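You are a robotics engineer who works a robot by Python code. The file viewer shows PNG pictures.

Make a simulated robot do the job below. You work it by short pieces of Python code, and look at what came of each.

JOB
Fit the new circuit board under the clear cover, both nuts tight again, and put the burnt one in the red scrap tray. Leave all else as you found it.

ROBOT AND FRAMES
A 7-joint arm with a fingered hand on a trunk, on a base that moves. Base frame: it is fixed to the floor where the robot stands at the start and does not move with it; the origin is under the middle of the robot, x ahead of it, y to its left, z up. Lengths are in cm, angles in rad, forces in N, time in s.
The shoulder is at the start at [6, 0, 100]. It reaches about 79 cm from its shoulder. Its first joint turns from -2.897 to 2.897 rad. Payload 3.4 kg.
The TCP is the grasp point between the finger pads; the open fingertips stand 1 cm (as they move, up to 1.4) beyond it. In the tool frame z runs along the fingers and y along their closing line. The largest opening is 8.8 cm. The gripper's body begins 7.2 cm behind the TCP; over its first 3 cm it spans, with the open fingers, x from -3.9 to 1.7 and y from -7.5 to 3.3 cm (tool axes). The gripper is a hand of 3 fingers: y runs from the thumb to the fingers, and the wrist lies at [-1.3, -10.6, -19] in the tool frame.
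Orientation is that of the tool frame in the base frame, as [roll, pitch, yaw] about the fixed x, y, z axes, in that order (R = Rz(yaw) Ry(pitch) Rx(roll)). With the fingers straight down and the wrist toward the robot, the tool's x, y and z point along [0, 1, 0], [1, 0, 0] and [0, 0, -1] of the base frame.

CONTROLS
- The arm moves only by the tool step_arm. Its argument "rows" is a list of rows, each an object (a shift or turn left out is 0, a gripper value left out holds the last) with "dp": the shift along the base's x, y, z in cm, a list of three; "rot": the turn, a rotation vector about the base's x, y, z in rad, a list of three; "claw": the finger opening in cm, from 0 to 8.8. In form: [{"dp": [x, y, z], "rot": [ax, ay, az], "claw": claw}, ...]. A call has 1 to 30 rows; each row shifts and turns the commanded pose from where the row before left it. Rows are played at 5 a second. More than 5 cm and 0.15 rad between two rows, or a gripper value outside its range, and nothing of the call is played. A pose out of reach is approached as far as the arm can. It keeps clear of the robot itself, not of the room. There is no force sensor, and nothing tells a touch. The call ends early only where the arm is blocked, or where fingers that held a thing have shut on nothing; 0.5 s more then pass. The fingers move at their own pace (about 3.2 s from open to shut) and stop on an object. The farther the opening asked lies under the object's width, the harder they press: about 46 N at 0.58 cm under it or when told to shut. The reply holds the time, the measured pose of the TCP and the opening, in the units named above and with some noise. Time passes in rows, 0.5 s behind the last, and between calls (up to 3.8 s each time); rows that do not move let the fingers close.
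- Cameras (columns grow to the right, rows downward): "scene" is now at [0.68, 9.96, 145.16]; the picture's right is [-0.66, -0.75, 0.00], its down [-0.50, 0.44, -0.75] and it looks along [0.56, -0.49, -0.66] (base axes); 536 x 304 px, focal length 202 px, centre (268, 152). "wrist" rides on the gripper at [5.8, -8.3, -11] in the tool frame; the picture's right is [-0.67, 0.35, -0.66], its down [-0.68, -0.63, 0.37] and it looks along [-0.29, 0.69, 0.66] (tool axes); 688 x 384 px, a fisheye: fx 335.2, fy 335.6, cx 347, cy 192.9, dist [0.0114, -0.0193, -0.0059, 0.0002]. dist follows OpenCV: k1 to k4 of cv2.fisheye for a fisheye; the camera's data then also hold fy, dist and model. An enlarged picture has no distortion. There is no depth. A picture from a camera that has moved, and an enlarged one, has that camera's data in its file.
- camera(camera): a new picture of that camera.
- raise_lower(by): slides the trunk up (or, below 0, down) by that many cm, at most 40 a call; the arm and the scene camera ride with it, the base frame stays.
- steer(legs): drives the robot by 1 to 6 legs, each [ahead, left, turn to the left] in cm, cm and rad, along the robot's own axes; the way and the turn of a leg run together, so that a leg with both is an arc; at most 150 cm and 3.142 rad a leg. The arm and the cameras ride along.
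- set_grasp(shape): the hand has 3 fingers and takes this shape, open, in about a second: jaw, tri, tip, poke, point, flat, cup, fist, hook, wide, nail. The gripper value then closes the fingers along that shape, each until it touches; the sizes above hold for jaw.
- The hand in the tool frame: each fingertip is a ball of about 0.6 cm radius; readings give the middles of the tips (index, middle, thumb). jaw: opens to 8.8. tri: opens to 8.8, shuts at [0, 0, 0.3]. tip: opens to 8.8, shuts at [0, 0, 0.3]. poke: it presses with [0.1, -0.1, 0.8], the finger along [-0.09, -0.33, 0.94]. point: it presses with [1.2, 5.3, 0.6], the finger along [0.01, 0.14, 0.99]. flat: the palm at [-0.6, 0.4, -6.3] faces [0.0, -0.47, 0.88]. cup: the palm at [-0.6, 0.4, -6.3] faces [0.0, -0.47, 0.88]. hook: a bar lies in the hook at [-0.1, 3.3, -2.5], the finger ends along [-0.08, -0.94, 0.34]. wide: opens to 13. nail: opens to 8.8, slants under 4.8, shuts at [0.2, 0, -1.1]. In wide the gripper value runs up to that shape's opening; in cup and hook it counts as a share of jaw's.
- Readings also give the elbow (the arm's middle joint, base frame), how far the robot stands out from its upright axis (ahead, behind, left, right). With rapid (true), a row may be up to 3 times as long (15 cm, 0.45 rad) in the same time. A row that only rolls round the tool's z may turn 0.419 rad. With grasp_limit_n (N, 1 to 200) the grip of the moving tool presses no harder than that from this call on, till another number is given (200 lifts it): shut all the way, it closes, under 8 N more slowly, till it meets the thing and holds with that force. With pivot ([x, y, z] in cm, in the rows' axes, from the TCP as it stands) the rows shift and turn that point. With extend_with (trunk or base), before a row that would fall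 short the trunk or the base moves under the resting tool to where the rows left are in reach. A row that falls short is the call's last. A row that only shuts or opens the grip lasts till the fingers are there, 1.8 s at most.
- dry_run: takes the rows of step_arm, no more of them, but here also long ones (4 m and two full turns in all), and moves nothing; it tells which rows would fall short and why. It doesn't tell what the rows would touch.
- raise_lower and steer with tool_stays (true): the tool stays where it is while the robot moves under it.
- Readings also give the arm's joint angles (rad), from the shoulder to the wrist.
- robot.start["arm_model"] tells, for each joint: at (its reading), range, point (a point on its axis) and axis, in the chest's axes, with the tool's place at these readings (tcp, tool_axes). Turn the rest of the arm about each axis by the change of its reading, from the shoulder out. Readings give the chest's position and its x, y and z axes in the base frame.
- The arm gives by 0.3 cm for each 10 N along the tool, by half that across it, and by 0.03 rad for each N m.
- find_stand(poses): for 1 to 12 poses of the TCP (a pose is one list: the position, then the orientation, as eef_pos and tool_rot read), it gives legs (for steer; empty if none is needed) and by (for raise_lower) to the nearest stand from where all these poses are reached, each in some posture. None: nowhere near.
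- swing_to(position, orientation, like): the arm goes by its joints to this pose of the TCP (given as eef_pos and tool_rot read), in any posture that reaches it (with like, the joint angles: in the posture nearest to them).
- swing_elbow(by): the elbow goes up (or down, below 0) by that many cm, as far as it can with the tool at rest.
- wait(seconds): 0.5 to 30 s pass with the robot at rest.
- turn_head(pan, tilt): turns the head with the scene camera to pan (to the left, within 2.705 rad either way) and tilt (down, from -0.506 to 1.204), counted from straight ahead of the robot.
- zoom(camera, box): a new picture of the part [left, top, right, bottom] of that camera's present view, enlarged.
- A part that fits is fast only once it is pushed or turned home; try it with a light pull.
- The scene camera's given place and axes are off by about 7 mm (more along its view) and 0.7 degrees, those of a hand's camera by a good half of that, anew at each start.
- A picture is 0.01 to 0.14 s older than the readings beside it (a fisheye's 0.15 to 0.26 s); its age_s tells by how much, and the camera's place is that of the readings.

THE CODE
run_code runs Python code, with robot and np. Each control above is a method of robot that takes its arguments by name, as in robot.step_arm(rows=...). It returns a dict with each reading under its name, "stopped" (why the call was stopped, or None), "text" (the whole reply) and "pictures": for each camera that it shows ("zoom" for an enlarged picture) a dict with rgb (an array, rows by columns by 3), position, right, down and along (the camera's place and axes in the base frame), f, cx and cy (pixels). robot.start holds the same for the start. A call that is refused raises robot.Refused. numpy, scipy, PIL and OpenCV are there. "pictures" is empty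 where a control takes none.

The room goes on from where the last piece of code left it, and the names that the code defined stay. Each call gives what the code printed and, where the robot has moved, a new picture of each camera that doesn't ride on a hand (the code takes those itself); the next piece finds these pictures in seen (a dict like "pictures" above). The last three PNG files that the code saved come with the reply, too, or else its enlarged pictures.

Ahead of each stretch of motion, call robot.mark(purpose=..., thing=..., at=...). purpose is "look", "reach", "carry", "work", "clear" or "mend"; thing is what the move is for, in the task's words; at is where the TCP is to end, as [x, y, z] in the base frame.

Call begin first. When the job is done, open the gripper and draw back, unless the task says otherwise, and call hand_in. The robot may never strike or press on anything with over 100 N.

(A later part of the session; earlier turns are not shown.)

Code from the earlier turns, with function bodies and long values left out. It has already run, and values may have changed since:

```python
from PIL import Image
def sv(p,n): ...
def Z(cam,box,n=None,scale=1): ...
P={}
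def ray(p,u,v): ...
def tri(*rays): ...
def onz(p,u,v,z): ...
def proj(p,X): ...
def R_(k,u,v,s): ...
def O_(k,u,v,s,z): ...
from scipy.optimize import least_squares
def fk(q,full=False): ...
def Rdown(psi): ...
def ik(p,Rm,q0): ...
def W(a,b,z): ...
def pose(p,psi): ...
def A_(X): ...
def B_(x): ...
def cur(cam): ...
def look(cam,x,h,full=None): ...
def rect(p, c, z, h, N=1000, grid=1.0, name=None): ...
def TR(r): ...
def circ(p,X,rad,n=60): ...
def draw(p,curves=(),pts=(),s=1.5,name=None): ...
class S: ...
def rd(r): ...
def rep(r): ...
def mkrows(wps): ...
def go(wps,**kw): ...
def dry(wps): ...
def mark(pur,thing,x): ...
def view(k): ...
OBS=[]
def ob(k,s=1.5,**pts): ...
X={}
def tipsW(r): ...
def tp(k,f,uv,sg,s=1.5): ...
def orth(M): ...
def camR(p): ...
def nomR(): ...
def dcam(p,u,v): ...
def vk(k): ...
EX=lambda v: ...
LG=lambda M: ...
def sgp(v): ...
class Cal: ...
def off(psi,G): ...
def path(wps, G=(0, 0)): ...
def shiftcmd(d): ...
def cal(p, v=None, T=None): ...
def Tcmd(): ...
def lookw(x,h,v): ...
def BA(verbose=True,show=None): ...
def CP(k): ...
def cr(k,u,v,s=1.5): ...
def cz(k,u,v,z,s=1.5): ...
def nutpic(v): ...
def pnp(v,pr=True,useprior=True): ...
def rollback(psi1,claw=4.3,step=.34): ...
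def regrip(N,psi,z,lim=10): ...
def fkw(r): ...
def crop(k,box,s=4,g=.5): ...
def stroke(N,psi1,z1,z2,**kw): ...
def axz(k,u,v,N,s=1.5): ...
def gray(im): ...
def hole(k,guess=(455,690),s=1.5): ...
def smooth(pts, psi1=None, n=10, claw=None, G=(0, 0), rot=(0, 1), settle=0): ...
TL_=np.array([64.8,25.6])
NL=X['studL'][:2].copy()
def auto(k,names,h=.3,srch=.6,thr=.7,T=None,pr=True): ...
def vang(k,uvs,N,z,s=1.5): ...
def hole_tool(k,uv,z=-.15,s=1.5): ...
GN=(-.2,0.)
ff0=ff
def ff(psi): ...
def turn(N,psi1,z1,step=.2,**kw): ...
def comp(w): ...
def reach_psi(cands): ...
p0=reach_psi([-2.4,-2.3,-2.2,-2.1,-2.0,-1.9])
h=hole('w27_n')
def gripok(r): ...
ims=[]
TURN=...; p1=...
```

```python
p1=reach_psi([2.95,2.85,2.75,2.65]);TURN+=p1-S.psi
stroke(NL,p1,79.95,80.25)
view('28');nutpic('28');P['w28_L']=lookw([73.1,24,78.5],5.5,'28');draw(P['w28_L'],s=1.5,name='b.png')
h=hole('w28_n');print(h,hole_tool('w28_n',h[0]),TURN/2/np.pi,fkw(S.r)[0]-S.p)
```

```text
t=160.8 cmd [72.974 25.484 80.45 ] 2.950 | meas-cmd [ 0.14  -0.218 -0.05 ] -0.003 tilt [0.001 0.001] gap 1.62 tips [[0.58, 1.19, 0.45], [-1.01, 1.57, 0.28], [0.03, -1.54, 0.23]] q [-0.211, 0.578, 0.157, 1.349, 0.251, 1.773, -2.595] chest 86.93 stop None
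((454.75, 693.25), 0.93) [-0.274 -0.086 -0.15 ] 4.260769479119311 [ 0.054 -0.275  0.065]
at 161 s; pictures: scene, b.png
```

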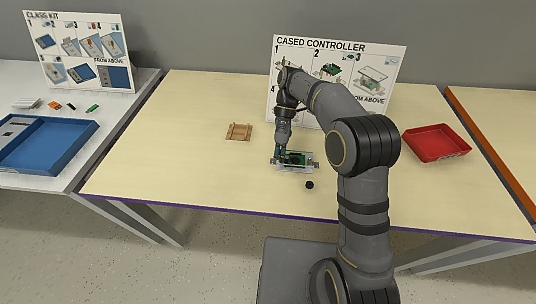

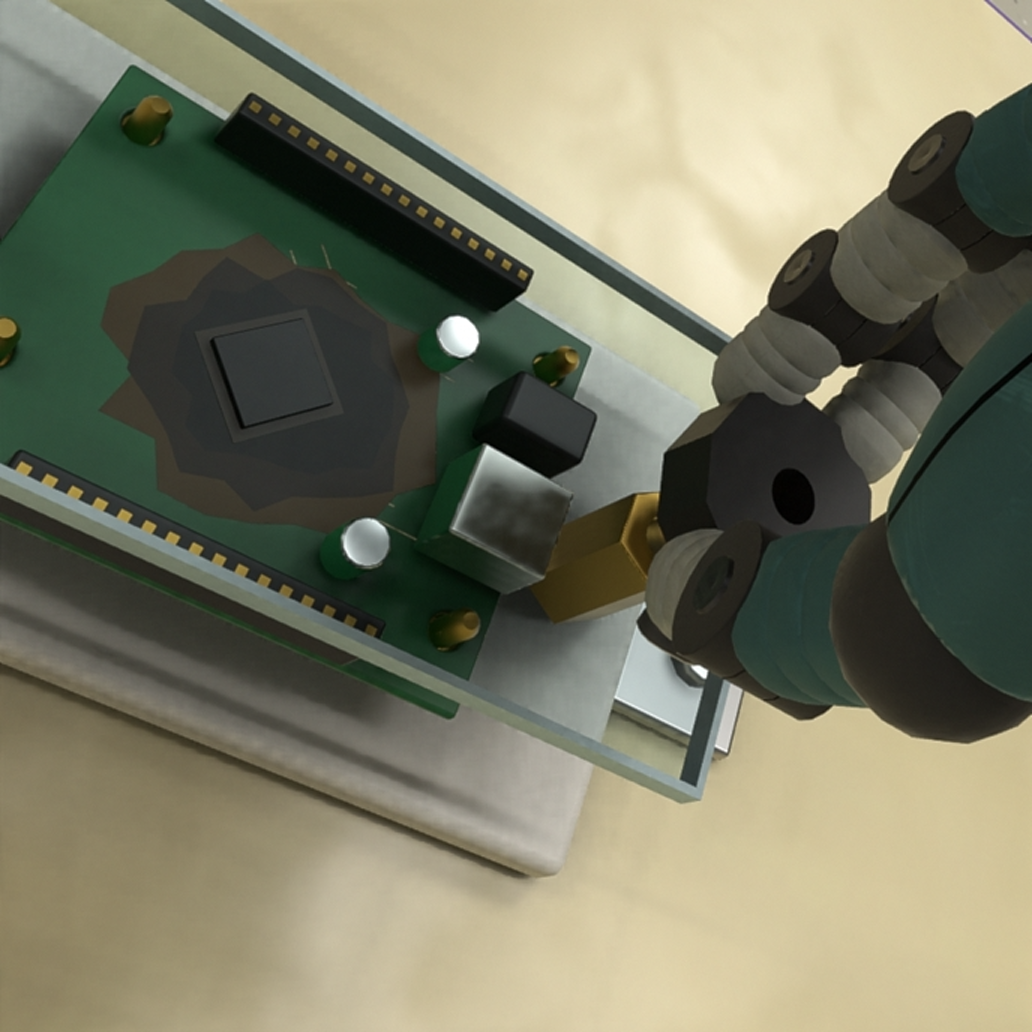

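```python
ob('w28_L',pinNR=(159,106),pinNL=(570,359),pinFL=(470,621),pinFR=(6,329),hN15=(255,107),hN0=(524,275),brdNR=(134,65),brdNL=(592,349),brdFL=(456,714))
T=pnp('28');z=axz('w28_n',*h[0],NL);print(z,z[0]-T[0][2])
```

```text
28 T-cmd [-0.003 -0.145 -0.024] rot [ 0.004  0.003 -0.033] T-read [-0.059  0.031  0.013] res {'pinNR': 0.022, 'pinNL': 0.023, 'pinFL': 0.007, 'pinFR': 0.026, 'hN15': 0.022, 'hN0': 0.02, 'brdNR': 0.002, 'brdNL': 0.021, 'brdFL': 0.011}
(np.float64(80.465), 0.101) 0.0385718173087497
at 161 s; pictures: none, as the robot has not moved
```

```python
mark('carry','left nut',[*TL_,76.3])
w=smooth([[*NL,82],[TL_[0]+3,TL_[1],81.5],[*TL_,78.5],[*TL_,76.3]],1.8,15,G=GN,rot=(.15,.8),settle=2)
go(w)
view('29');nutpic('29');h=hole('w29_n');print(h,hole_tool('w29_n',h[0]))
if gripok(S.r):
    go([(None,None,4.0,1)])
view('30');draw(nutpic('30'),s=1,name='a.png');h=hole('w30_n');print(h,hole_tool('w30_n',h[0]))
rk=[]
for a,b in zip([(361,800),(382,819),(609,796),(596,783),(513,928),(531,943),(716,896),(705,884)],[(299,353),(320,392),(571,394),(551,359),(467,647),(486,684),(721,659),(704,626)]):
    x,e=tri(cr('w1_rack',*a),cr('w0_rack',*b));rk.append(A_(x));print(A_(x),e[0])
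RK=np.mean(rk,0);print(RK)
q=CP('s1b_rack');draw(q,[proj(q,B_(np.array(rk)[[0,1,2,3,0]])),proj(q,B_(np.array(rk)[[4,5,6,7,4]]))],s=2,name='b.png');
```

```text
t=164.4 cmd [64.605 25.555 76.3  ] 1.800 | meas-cmd [ 0.112 -0.218  0.09 ] 0.004 tilt [ 0.001 -0.003] gap 1.69 tips [[0.58, 1.19, 0.45], [-0.97, 1.56, 0.24], [0.11, -1.62, 0.22]] q [-0.115, 0.035, 0.082, 2.239, 0.763, 1.042, -2.058] chest 86.93 stop None
((459.25, 691.75), 0.87) [-0.293 -0.059 -0.15 ]
t=165.8 cmd [64.605 25.555 76.3  ] 1.800 | meas-cmd [ 0.099 -0.212  0.09 ] 0.004 tilt [ 0.001 -0.003] gap 3.82 tips [[0.48, 2.63, 0.42], [-1.01, 2.62, 0.28], [-0.02, -2.63, 0.18]] q [-0.117, 0.033, 0.082, 2.239, 0.763, 1.042, -2.058] chest 86.93 stop None
((454.75, 700.75), 0.95) [-0.293 -0.121 -0.15 ]
[81.099 45.143 76.364] 0.003922242607080324
[81.056 44.38  76.355] 0.014619538158873721
[88.92  44.417 76.377] 0.015439651094791616
[89.018 45.179 76.311] 0.036254175739520576
[80.985 39.439 76.411] 0.0383178155162321
[81.    38.754 76.364] 0.04640907597148843
[88.865 38.83  76.397] 0.011624193596930137
[88.961 39.531 76.377] 0.015067977081504903
[84.988 41.959 76.37 ]
at 166 s; pictures: scene, a.png, b.png
```

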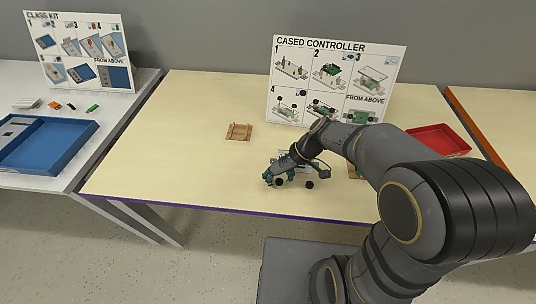

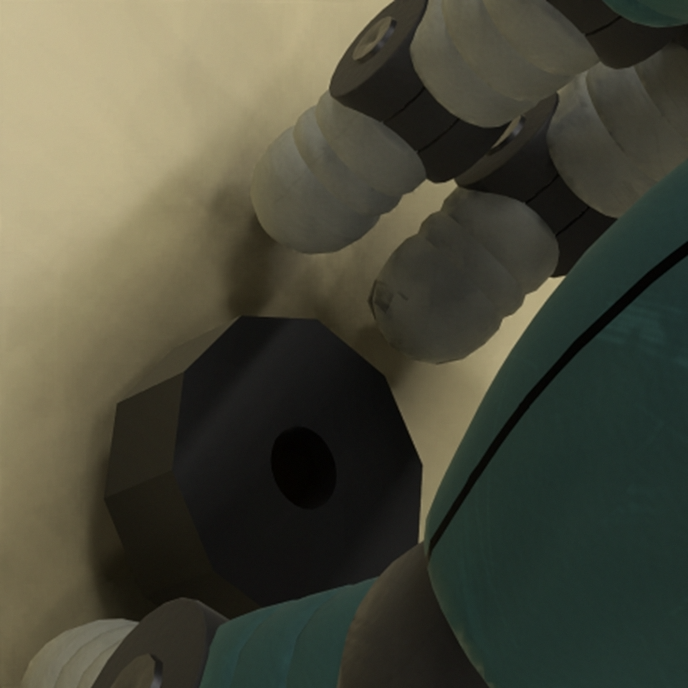

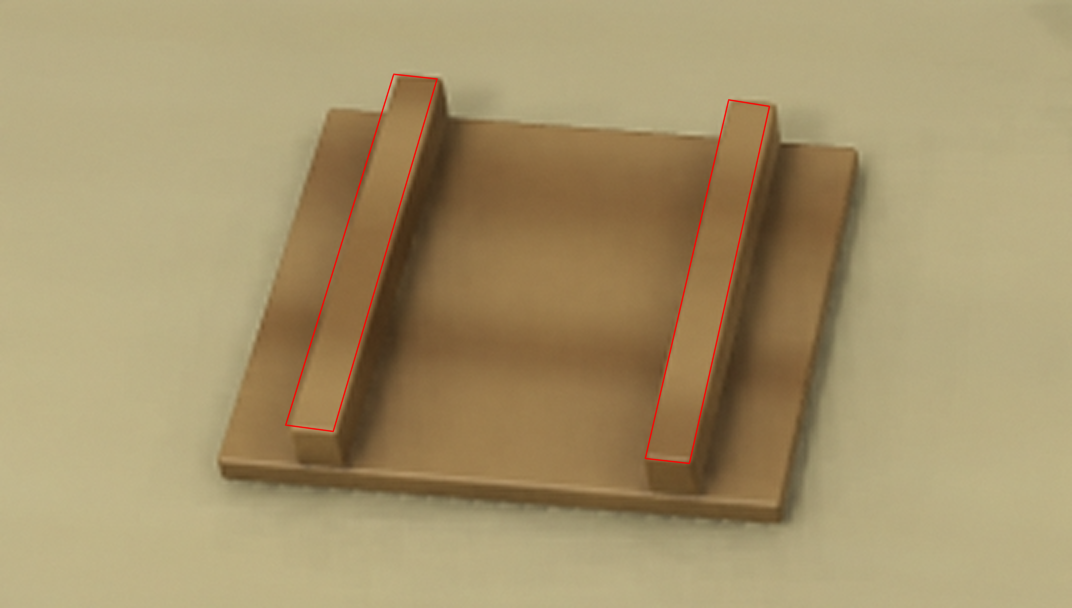

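```python
P['s30_n']=look('scene',[*TL_,76],4.5,P['s30'])
CC=(X['studL']+X['studR'])[:2]/2;YAW=np.arctan2(-(X['studL']-X['studR'])[0],(X['studL']-X['studR'])[1]);print(CC,YAW)
GC=(-.1,0.)
mark('reach','clear cover',[*CC,78.4])
w=smooth([[*TL_,79.5],[68,24,82.7],[72,21.5,82.7],[*CC,80.5],[*CC,78.45]],YAW,18,G=GC,rot=(.1,.8),settle=2)
w=[(p,ps,7.4 if i>2 else None,n) for i,(p,ps,c,n) in enumerate(w)]
dry(w);go(w)
view('31');P['w31_M']=lookw([73.1,23,78],6,'31');draw(P['w31_M'],name='a.png')
P['s31_ctl']=Z('scene',[264,140,326,176]);draw(P['s31_ctl'],s=2,name='b.png');
```

```text
[72.988 20.903] 0.0035143131250626085
every row is in reach
fingertips at the last pose, as now bent (base frame): [[78.2, -7.5, 78.1], [77.7, -8.9, 78.2], [73.2, -6.1, 78.3]]
t=169.9 cmd [72.988 21.003 78.45 ] 0.004 | meas-cmd [-0.058 -0.089  0.11 ] 0.003 tilt [-0.002 -0.   ] gap 7.32 tips [[0.43, 4.18, 0.26], [-1.0, 4.32, 0.31], [0.0, -4.42, 0.29]] q [0.661, -0.344, 0.972, 2.386, 0.19, 0.342, 0.211] chest 86.93 stop None
at 170 s; pictures: scene, a.png, b.png
```

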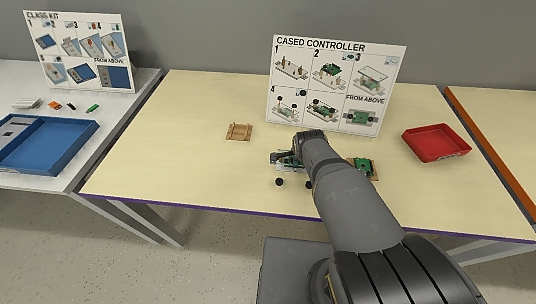

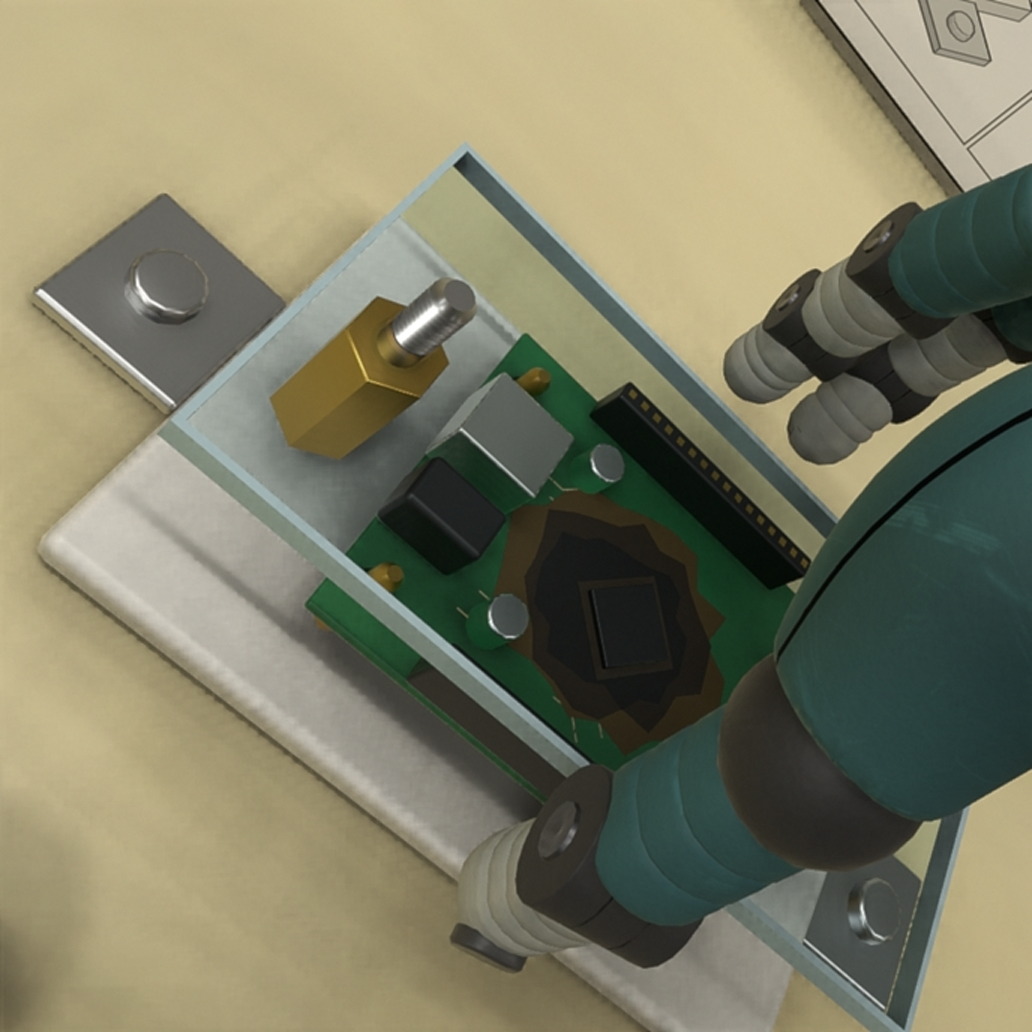

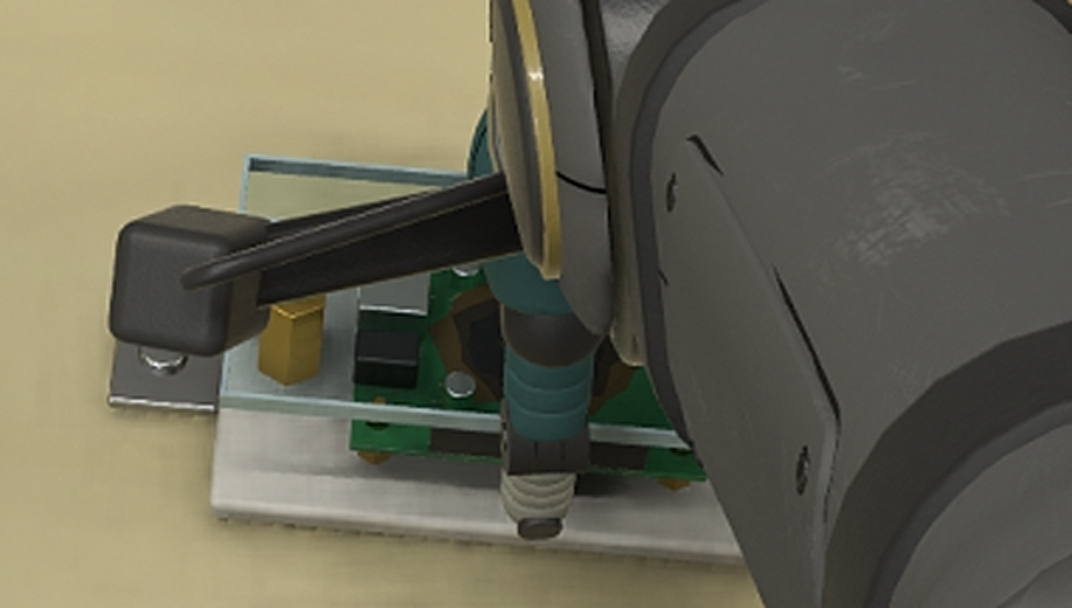

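```python
ob('w31_M',studL=(460,296),pinFL=(543,376),pinNL=(395,573),hF0=(633,394),hF15=(807,564),brdFL=(526,333),brdNL=(310,600),tabLf=(163,194),tabLn=(36,289),tabRf=(920,878),tabRn=(885,1007),covFL=(467,143),covNL=(172,416))
ob('w31_M',rivL=(170,283),rivR=(877,908))
T=pnp('31')
BA(show=('stud','cov','pin','tab','brd'))
REF=list(OBS)
```

```text
31 T-cmd [-0.115 -0.142  0.125] rot [-0.    -0.002 -0.   ] T-read [-0.005 -0.031 -0.03 ] res {'studL': 0.009, 'pinFL': 0.011, 'pinNL': 0.018, 'hF0': 0.018, 'hF15': 0.061, 'brdFL': 0.035, 'brdNL': 0.01, 'tabLf': 0.042, 'tabLn': 0.019, 'tabRf': 0.021, 'tabRn': 0.033, 'covFL': 0.02, 'covNL': 0.038}
cost 182.75297002590486 mount [-0.09  -0.86  -1.057 -0.001 -0.002 -0.001] sd [0.045 0.042 0.042 0.001 0.001 0.003] 
scene [-1.008 -0.841  0.239  0.001  0.008  0.009] cmdoff [-0.053 -0.136 -0.115]
0 [ 0.129 -0.277  0.035  0.001 -0.001  0.002] None
1 [ 0.077 -0.021 -0.051  0.002  0.001  0.003] (array([ 0.017, -0.027, -0.073]), array([-0.   , -0.001,  0.003]))
11 [ 0.016  0.041  0.016 -0.     0.    -0.021] (array([-0.063, -0.172, -0.573]), array([ 0.003, -0.004, -0.02 ]))
13 [ 0.1   -0.029  0.011 -0.    -0.    -0.007] (array([-0.028, -0.266, -0.492]), array([-0.002, -0.003, -0.004]))
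17 [-0.073 -0.013  0.064  0.001 -0.    -0.011] (array([-0.115, -0.168, -0.401]), array([-0.002, -0.   , -0.01 ]))
2 [-0.043 -0.041 -0.032  0.001  0.001  0.009] (array([-0.029, -0.025, -0.006]), array([-0.003, -0.004,  0.01 ]))
21 [-0.016 -0.007  0.021  0.    -0.004  0.019] (array([ 0.024, -0.188,  0.002]), array([-0.001, -0.   ,  0.021]))
28 [-0.064  0.012  0.015  0.001  0.003 -0.025] (array([-0.009, -0.163, -0.02 ]), array([ 0.002,  0.003, -0.029]))
3 [ 0.054  0.     0.001 -0.003 -0.004  0.023] (array([-0.015, -0.142,  0.039]), array([-0.003, -0.   ,  0.021]))
31 [-0.012 -0.049 -0.013 -0.    -0.     0.002] (array([-0.121, -0.162,  0.143]), array([-0.   ,  0.001,  0.004]))
4 [-0.107  0.075  0.061  0.001  0.001  0.007] (array([-0.151, -0.038, -0.055]), array([-0.003,  0.004,  0.01 ]))
5 [-0.025 -0.012 -0.005  0.002 -0.     0.002] (array([-0.102, -0.108, -0.097]), array([-0.002,  0.003,  0.006]))
6 [ 0.059  0.019  0.026  0.001  0.003 -0.002] (array([-0.042, -0.122, -0.046]), array([-0.   ,  0.003, -0.   ]))
7 [ 0.09  -0.063 -0.023 -0.004 -0.003 -0.002] (array([ 0.012,  0.171, -0.017]), array([-0.005, -0.011,  0.003]))
8 [ 0.031  0.104 -0.003  0.    -0.002 -0.043] (array([-0.173, -0.157, -0.17 ]), array([ 0.006,  0.003, -0.046]))
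9 [-0.068  0.049 -0.107 -0.     0.002  0.002] (array([-0.112, -0.161, -0.41 ]), array([0.004, 0.002, 0.003]))
brdFL [75.602 24.267 76.737]
brdFR [75.662 17.543 76.762]
brdNL [70.313 24.232 76.742]
brdNR [70.36  17.495 76.761]
covFL [75.828 26.784 78.391]
covFR [75.934 15.02  78.391]
covNL [70.062 26.753 78.423]
covNR [70.141 14.978 78.389]
pinFL [74.758 23.787 77.305]
pinFR [74.211 17.991 77.297]
pinNL [70.988 23.757 77.296]
pinNR [71.016 17.977 77.296]
studL [72.958 25.556 79.469]
studR [73.022 16.203 79.464]
tabLf [74.074 29.029 75.321]
tabLn [71.773 29.017 75.339]
tabRf [74.193 12.79  75.367]
tabRn [71.916 12.754 75.366]
[('w1_ctl', 'covFR', 0.042), ('w0_ctl', 'tabLf', 0.045), ('s1_ctl', 'tabLn', 0.043), ('s1_ctl', 'covNL', 0.057), ('s1_ctl', 'covNR', 0.051), ('s2_ctl', 'tabLn', 0.062), ('s2_ctl', 'covNR', 0.076), ('w1_ctl', 'tabRf', 0.049), ('s3_ctl', 'covFR', 0.052), ('w21_L', 'covFL', 0.056), ('w2_th', 'tip', 0.056), ('s2_ctl', 'tip', 0.083), ('s3_ctl', 'tip', 0.099), ('s4_ctl', 'tip', 0.102), ('s4_ctl', 'tip', 0.1), ('w4_R', 'tip', 0.064), ('w4_R', 'tip', 0.056)]
at 170 s; pictures: none, as the robot has not moved
```

```python
CC=(X['studL']+X['studR'])[:2]/2;YAW=np.arctan2(-(X['studL']-X['studR'])[0],(X['studL']-X['studR'])[1]);print(CC,YAW)
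NL=X['studL'][:2].copy();NR=X['studR'][:2].copy()
def sync(v):
    t,Rm=Cal.T[v];S.p=t.copy()
sync('31')
go([(np.array([*CC,78.38])-off(S.psi,GC),None,6.6,1),(None,None,None,1),(None,None,0,1)],grasp_limit_n=10)
view('32');P['w32_M']=lookw([73.1,22,78],7,'32');draw(P['w32_M'],name='a.png')
FIX=['studL','studR','pinFL','pinFR','pinNL','pinNR','tabLf','tabLn','tabRf','tabRn']
T=auto('w32_M',['studL','pinFL','pinNL','tabLf','tabLn','tabRf','tabRn','brdFL','brdNL']);
```

```text
[72.99  20.879] 0.006874971853975817
t=171.8 cmd [72.99  20.979 78.38 ] 0.004 | meas-cmd [ 0.154 -0.036 -0.12 ] 0.003 tilt [-0.002 -0.   ] gap 5.34 tips [[0.54, 3.15, 0.29], [-0.97, 3.28, 0.3], [-0.08, -3.43, 0.36]] q [0.686, -0.337, 1.002, 2.382, 0.18, 0.335, 0.227] chest 86.92 stop None
32 T-cmd [-0.005  0.035 -0.045] rot [0.002 0.001 0.005] T-read [-0.063  0.054  0.09 ] res {'studL': 0.001, 'pinFL': 0.011, 'pinNL': 0.02, 'tabLf': 0.009, 'tabLn': 0.017, 'tabRf': 0.006, 'brdFL': 0.007, 'brdNL': 0.01}
{'studL': 0.97, 'pinFL': 0.99, 'pinNL': 0.99, 'tabLf': 1.0, 'tabLn': 0.93, 'tabRf': 0.94, 'tabRn': 0.67, 'brdFL': 1.0, 'brdNL': 0.99}
at 172 s; pictures: scene, a.png
```

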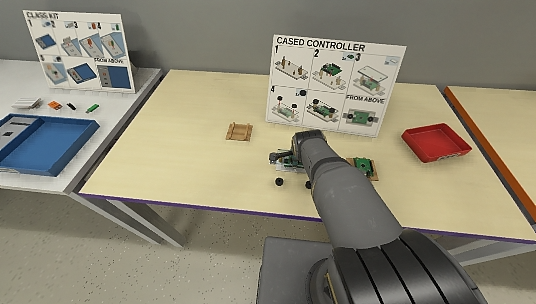

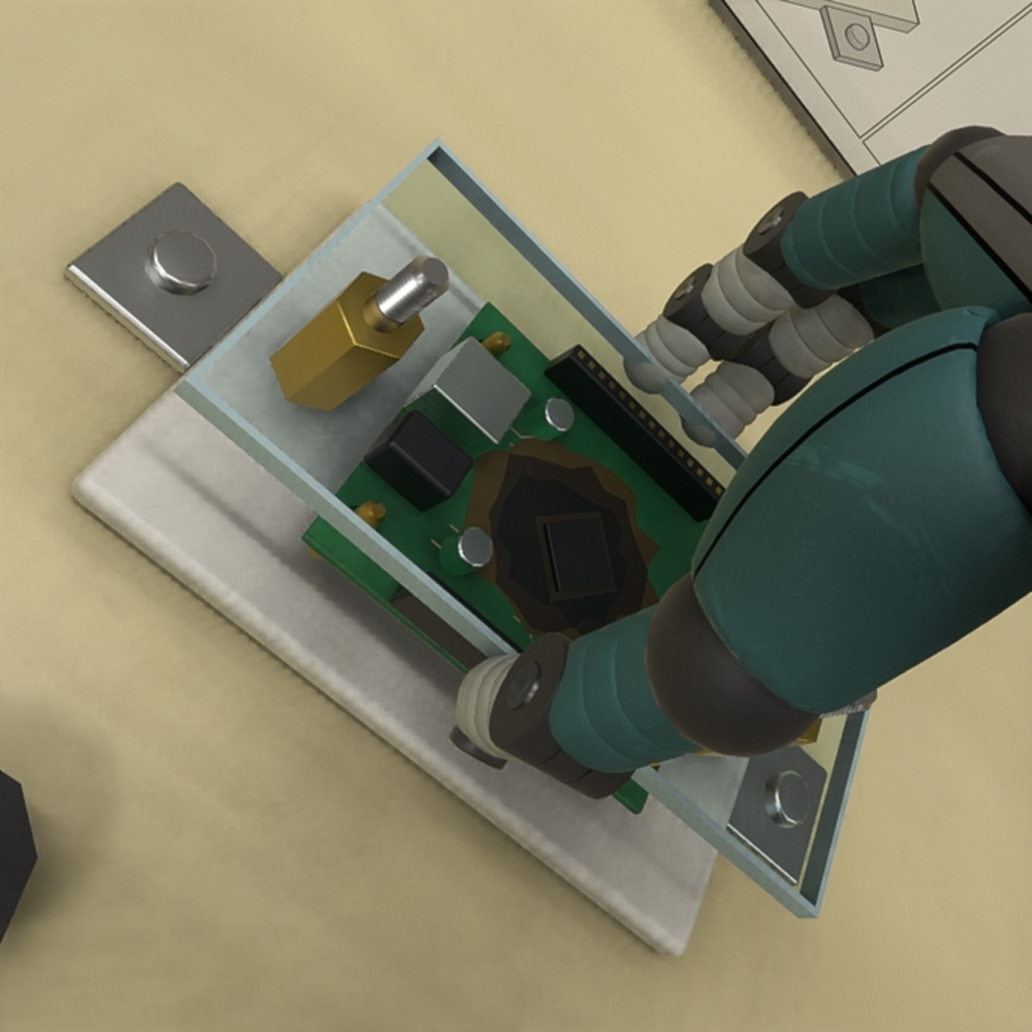

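```python
mark('carry','clear cover',[RK[0],RK[1],76.8])
p=S.p.copy()
go([(p+[0,0,.3],None,None,1),(p+[0,0,1.8],None,None,3),(p+[0,0,2.6],None,None,1),(None,None,None,1)])
view('33');P['w33_M']=lookw([73.1,22,80],7.5,'33');draw(P['w33_M'],name='a.png');
```

```text
t=173.3 cmd [72.99  20.979 80.98 ] 0.004 | meas-cmd [-0.069  0.177 -0.04 ] 0.003 tilt [-0.002 -0.   ] gap 5.31 tips [[0.54, 3.15, 0.29], [-1.0, 3.18, 0.27], [-0.08, -3.43, 0.36]] q [0.6, -0.386, 0.892, 2.339, 0.216, 0.438, 0.182] chest 86.92 stop None
at 173 s; pictures: scene, a.png
```

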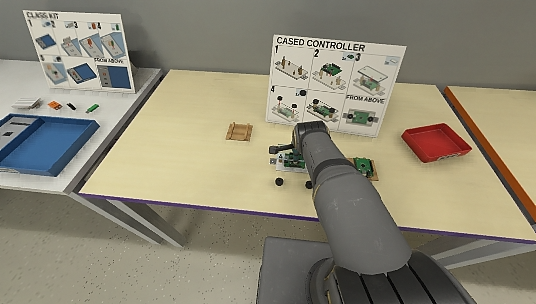

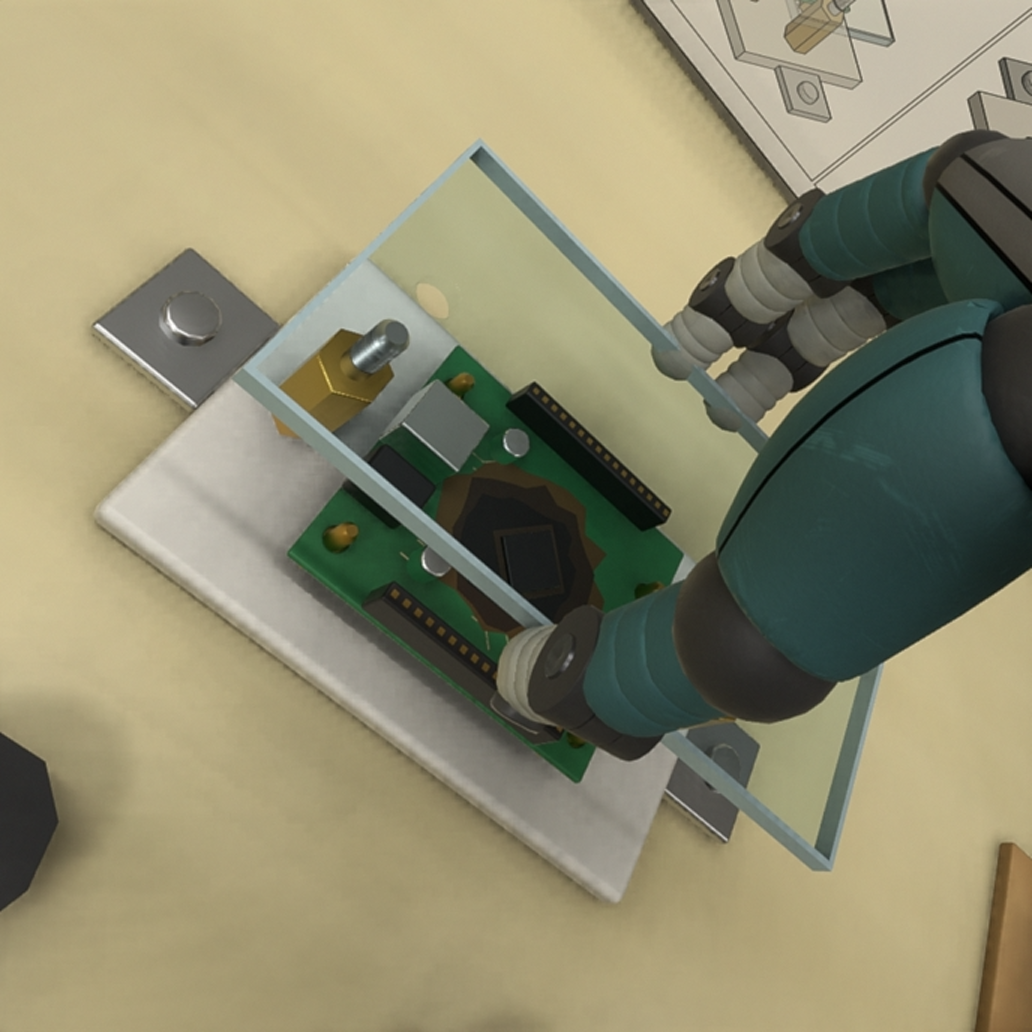

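```python
HS=np.linalg.norm(NL-NR)/2
COV={'FL':[2.89,5.885,0],'FR':[2.89,-5.885,0],'NL':[-2.89,5.885,0],'NR':[-2.89,-5.885,0],'NLb':[-2.89,5.885,-.42],'NRb':[-2.89,-5.885,-.42],'HL':[0,HS,-.21],'HR':[0,-HS,-.21]}
def inhand(k,model,pts,t0,R0=np.eye(3),s=1.5,st=.3,sr=.08,pr=True):
    # pose of a held thing in hand axes H (tool at psi=0: x ahead, y left, z up)
    H=Rdown(0);o=H@Cal.c;Rc=H@Cal.Rc
    if isinstance(k,str): pts=[(k,n,uv) for n,uv in pts.items()]
    M=np.array([model[n] for _,n,_ in pts],float);D=np.array([dcam(P[kk],(u+.5)/s-.5,(v+.5)/s-.5) for kk,n,(u,v) in pts])
    def f(x,det=False):
        y=(M@(EX(x[3:])@R0).T+t0+x[:3]-o)@Rc;L=np.linalg.norm(y,axis=1);e=y/L[:,None]-D
        if det: return np.linalg.norm(e,axis=1)*L
        return np.r_[e.ravel()/.0008,x[:3]/st,x[3:]/sr]
    q=least_squares(f,np.zeros(6));x=q.x
    if pr: print('in hand',t0+x[:3],'rot',x[3:],'sd',np.sqrt(np.diag(np.linalg.inv(q.jac.T@q.jac))),'res',f(x,True))
    return t0+x[:3],EX(x[3:])@R0
t0=np.array([0,-.1,0.])
inhand('w32_M',COV,dict(FL=(438,139),NL=(188,382),NR=(817,914),NLb=(174,390),NRb=(799,917)),t0)
ih=inhand('w33_M',COV,dict(FL=(480,138),NL=(246,366),NR=(832,868),HL=(433,300),NLb=(232,378),NRb=(815,871)),t0)
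w=smooth([[76,27,82],[RK[0]-1.5,RK[1]-3,81],[RK[0],RK[1],78.8],[RK[0],RK[1],77.7]],None,14,G=GC,settle=2)
dry(w)
if abs(LG(ih[1])).max()<.06:
    go(w)
    view('34');P['w34_M']=lookw([RK[0],RK[1]+1,77],7.5,'34');draw(P['w34_M'],name='a.png')
```

```text
in hand [-0.02  -0.145  0.051] rot [-0.001 -0.001 -0.003] sd [0.018 0.007 0.02  0.006 0.007 0.003] res [0.001 0.025 0.026 0.027 0.027]
in hand [-0.054 -0.139  0.125] rot [0.016 0.004 0.002] sd [0.017 0.007 0.019 0.006 0.007 0.003] res [0.009 0.012 0.028 0.011 0.011 0.03 ]
every row is in reach
fingertips at the last pose, as now bent (base frame): [[97.8, 7.7, 77.3], [97.2, 6.3, 77.3], [91.4, 9.6, 77.3]]
t=176.5 cmd [84.987 42.059 77.7  ] 0.004 | meas-cmd [ 0.09   0.061 -0.22 ] 0.003 tilt [-0.002 -0.   ] gap 5.27 tips [[0.54, 3.15, 0.29], [-1.0, 3.18, 0.27], [-0.08, -3.43, 0.36]] q [1.808, -0.845, 2.166, 1.374, 0.398, 0.688, 0.499] chest 86.95 stop None
at 177 s; pictures: scene, a.png
```

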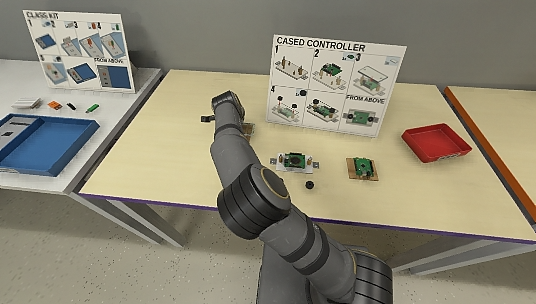

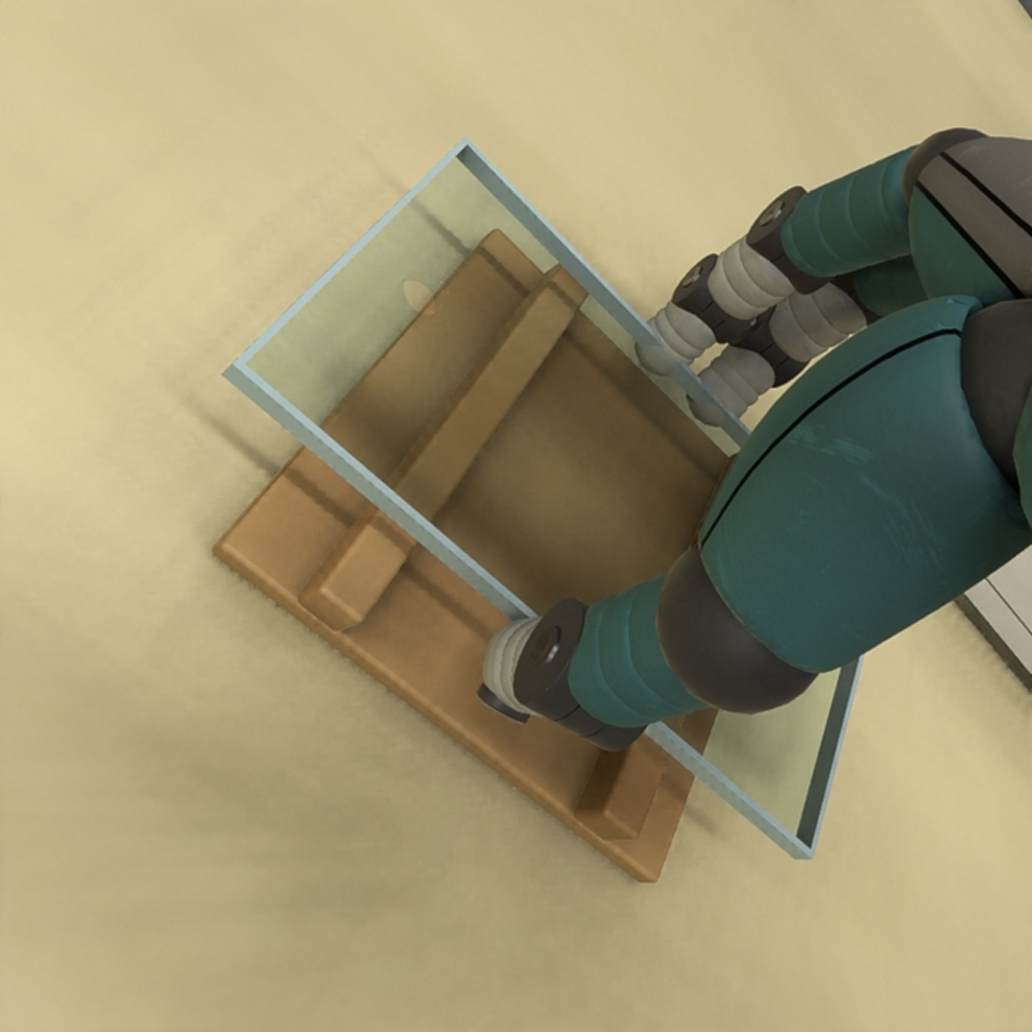

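```python
for i,x in enumerate(rk): X['rk%d'%i]=x
ob('w34_M',rk0=(322,587),rk1=(362,620),rk3=(560,263),rk2=(587,292),rk4=(603,812),rk5=(636,837))
T=pnp('34')
dz=RK[2]+.3-T[0][2];print(dz)
P['s34_ctl']=Z('scene',[268,143,324,175]);draw(P['s34_ctl'],s=2,name='b.png')
go([(S.p+[0,0,dz],None,None,3),(None,None,None,1),(None,None,7.3,1)])
view('35');P['w35_M']=lookw([RK[0],RK[1]+1,77],7.5,'35');draw(P['w35_M'],name='a.png');
```

```text
34 T-cmd [-0.172  0.333  0.27 ] rot [ 0.011 -0.01  -0.004] T-read [-0.173  0.264  0.467] res {'rk0': 0.009, 'rk1': 0.02, 'rk3': 0.007, 'rk2': 0.021, 'rk4': 0.021, 'rk5': 0.061}
-1.3003193071573378
t=178.9 cmd [84.987 42.059 76.4  ] 0.004 | meas-cmd [0.254 0.082 0.04 ] 0.003 tilt [-0.002 -0.   ] gap 7.3 tips [[0.49, 4.16, 0.31], [-0.98, 4.33, 0.22], [0.03, -4.39, 0.17]] q [1.815, -0.86, 2.176, 1.388, 0.41, 0.661, 0.494] chest 86.95 stop None
at 179 s; pictures: scene, b.png, a.png
```

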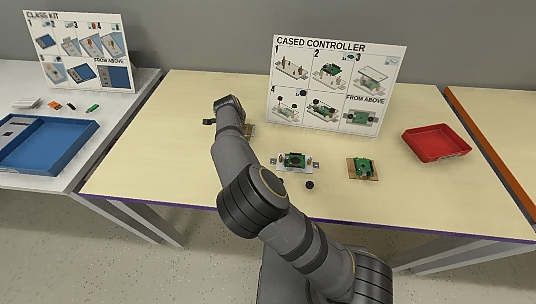

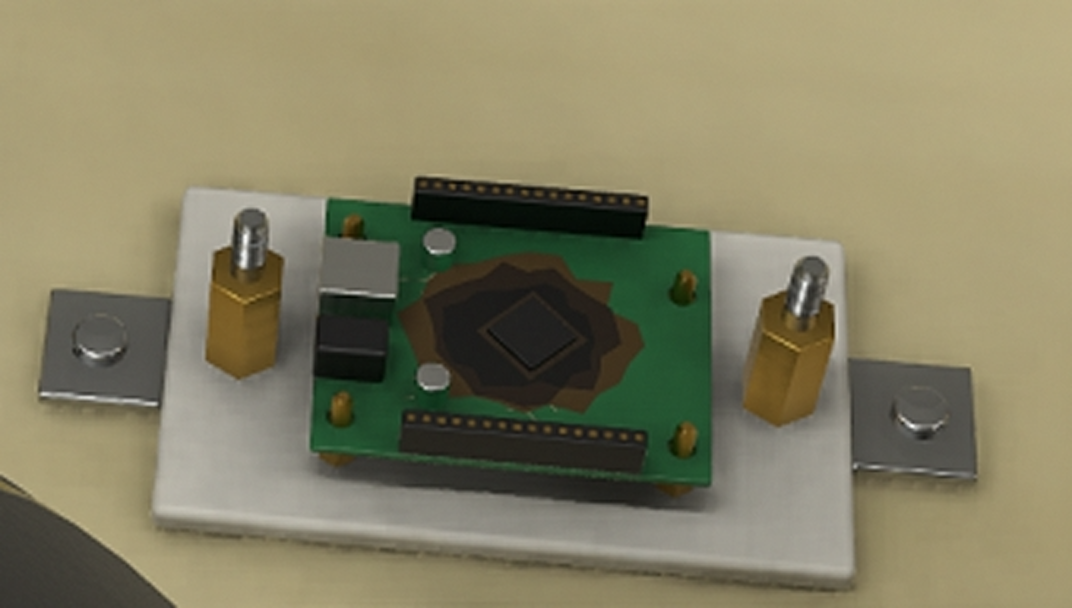

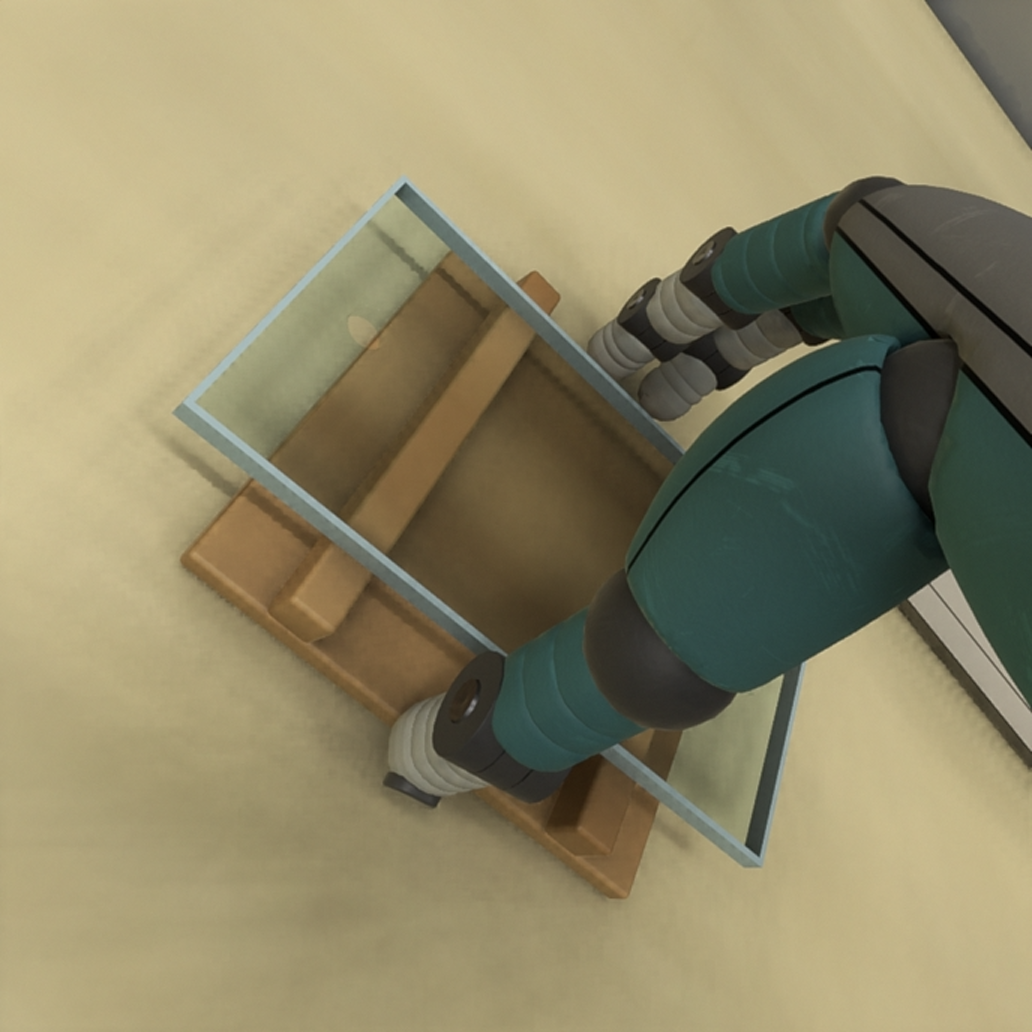

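```python
ih=inhand('w35_M',COV,dict(FL=(404,177),NL=(185,401),NR=(764,864),HL=(364,332),NLb=(171,413),NRb=(746,867)),t0)
COVER_AT=dict(cmd=S.p.copy(),psi=S.psi,ih=ih,meas=(A_(S.r['eef_pos'])+fkw(S.r)[0])/2);print(COVER_AT['meas'])
BC=np.mean([X[k] for k in ('brdFL','brdFR','brdNL','brdNR')],0);print(BC,[X[k] for k in ('hF0','hF15','hN0','hN15')])
g=np.array([BC[0],BC[1]+.2,77.45])
mark('reach','burnt circuit board',g)
w=smooth([S.p+[0,0,3],[81,35,82],[74,23,82],g+[0,0,2.6],g],YAW,16,settle=2)
w=[(p,ps,6.9 if i>4 else None,n) for i,(p,ps,c,n) in enumerate(w)]
dry(w);go(w)
view('36');P['w36_M']=lookw([73.1,22,77.5],6.5,'36');draw(P['w36_M'],name='a.png')
T=auto('w36_M',['studL','pinFL','pinNL','tabLf','tabLn','tabRf','tabRn','brdFL','brdNL','brdNR']);
```

```text
in hand [-0.093 -0.068  0.512] rot [-0.011  0.001  0.024] sd [0.017 0.006 0.019 0.006 0.007 0.003] res [0.011 0.016 0.021 0.012 0.023 0.02 ]
[85.231 42.045 76.449]
[72.984 20.884 76.751] [array([75.445, 22.646, 77.618]), array([75.467, 18.842, 77.626]), array([70.504, 22.611, 77.61 ]), array([70.52 , 18.807, 77.601])]
every row is in reach
fingertips at the last pose, as now bent (base frame): [[79.9, -7.9, 77.0], [79.5, -9.3, 77.0], [71.7, -5.3, 77.1]]
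t=182.6 cmd [72.984 21.084 77.45 ] 0.007 | meas-cmd [ 0.108  0.128 -0.22 ] -0.001 tilt [-0.002 -0.   ] gap 6.9 tips [[0.47, 4.07, 0.23], [-0.94, 3.98, 0.32], [0.03, -4.19, 0.23]] q [0.719, -0.305, 1.052, 2.393, 0.108, 0.295, 0.302] chest 86.96 stop None
36 T-cmd [ 0.008  0.102 -0.028] rot [0.002 0.001 0.001] T-read [-0.001  0.017  0.135] res {'studL': 0.013, 'pinFL': 0.006, 'tabLf': 0.021, 'tabLn': 0.046, 'brdFL': 0.002, 'brdNL': 0.021, 'brdNR': 0.002}
{'studL': 0.95, 'pinFL': 0.99, 'pinNL': 0.58, 'tabLf': 1.0, 'tabLn': 0.86, 'tabRf': 0.41, 'tabRn': 0.23, 'brdFL': 0.97, 'brdNL': 0.98, 'brdNR': 0.95}
at 183 s; pictures: scene, a.png
```

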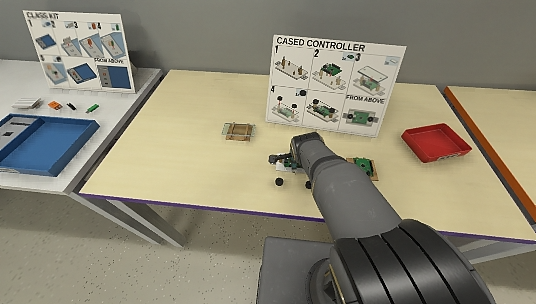

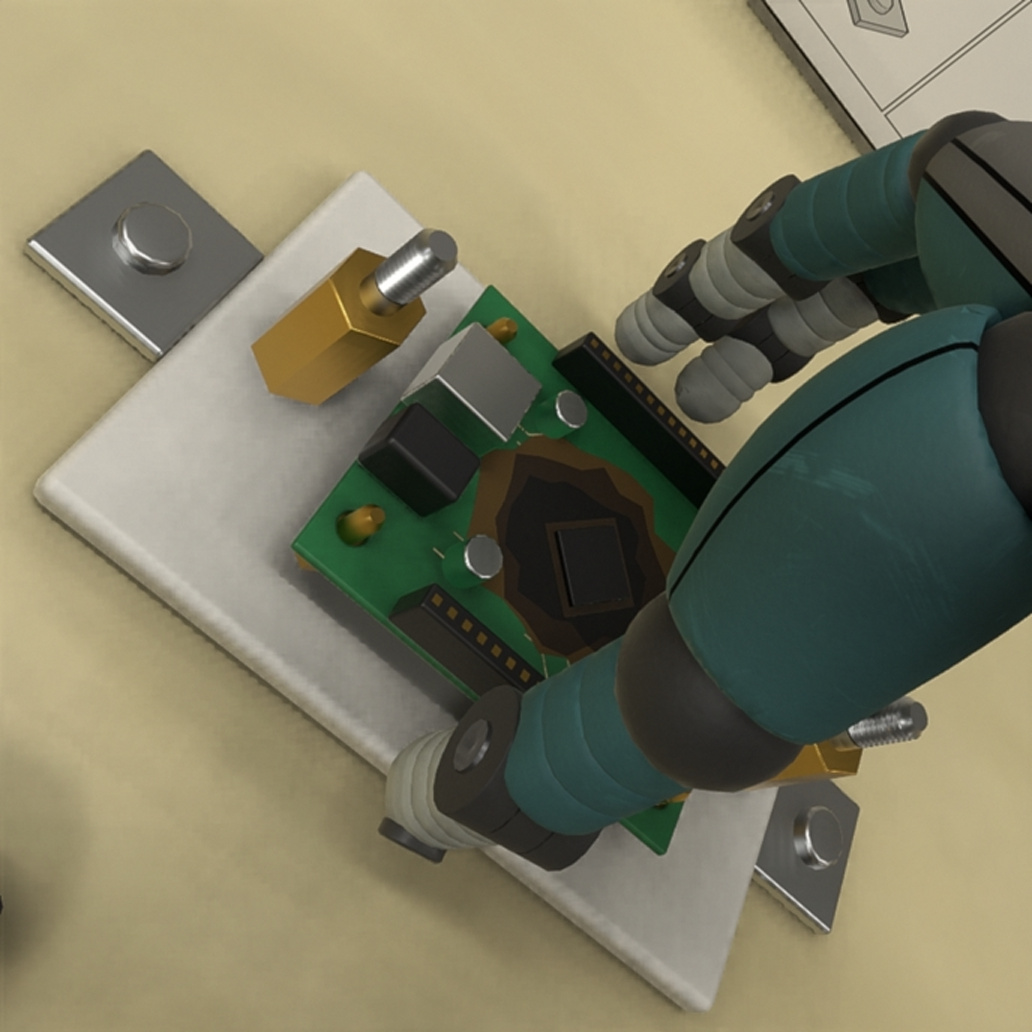

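```python
OBS[:]=[o for o in OBS if o[0] not in('w34_M',)]
ob('w36_M',pinNL=(375,514),studR=(914,717),tabRf=(860,807),tabRn=(827,930),hN0=(437,599),hF0=(594,343));pnp('36');REF=list(OBS)
go([(None,None,0,1)],grasp_limit_n=12)
view('37');P['w37_M']=lookw([73.1,22,77.5],6.5,'37');draw(P['w37_M'],name='a.png')
tr=[cz('s2_tray',0,0,75,2)]
mark('carry','burnt circuit board',[88,-27,77])
p=S.p.copy()
go([(p+[0,0,.3],None,None,1),(p+[0,0,1.1],None,None,2),(p+[0,0,1.8],None,None,1),(None,None,None,1)])
view('38');P['w38_M']=lookw([73.1,22,78.3],6.5,'38');draw(P['w38_M'],name='b.png')
P['s38_tray']=Z('scene',[396,116,478,168]);draw(P['s38_tray'],s=2,name='c.png');
```

```text
36 T-cmd [ 0.027  0.102 -0.026] rot [0.001 0.002 0.003] T-read [0.018 0.018 0.137] res {'studL': 0.02, 'pinFL': 0.015, 'tabLf': 0.025, 'tabLn': 0.05, 'brdFL': 0.007, 'brdNL': 0.009, 'brdNR': 0.028, 'pinNL': 0.011, 'studR': 0.034, 'tabRf': 0.034, 'tabRn': 0.026, 'hN0': 0.018, 'hF0': 0.008}
t=184.2 cmd [72.984 21.084 77.45 ] 0.007 | meas-cmd [ 0.108  0.128 -0.22 ] -0.001 tilt [-0.002 -0.   ] gap 4.8 tips [[0.53, 3.05, 0.37], [-1.09, 2.98, 0.28], [0.02, -3.08, 0.27]] q [0.719, -0.305, 1.052, 2.393, 0.108, 0.295, 0.302] chest 86.96 stop None
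t=185.6 cmd [72.984 21.084 79.25 ] 0.007 | meas-cmd [0.066 0.015 0.03 ] -0.001 tilt [-0.002 -0.   ] gap 4.78 tips [[0.53, 3.05, 0.37], [-1.09, 2.98, 0.28], [0.02, -3.08, 0.27]] q [0.63, -0.339, 0.944, 2.365, 0.147, 0.367, 0.253] chest 86.96 stop None
at 186 s; pictures: scene, a.png, b.png, c.png
```

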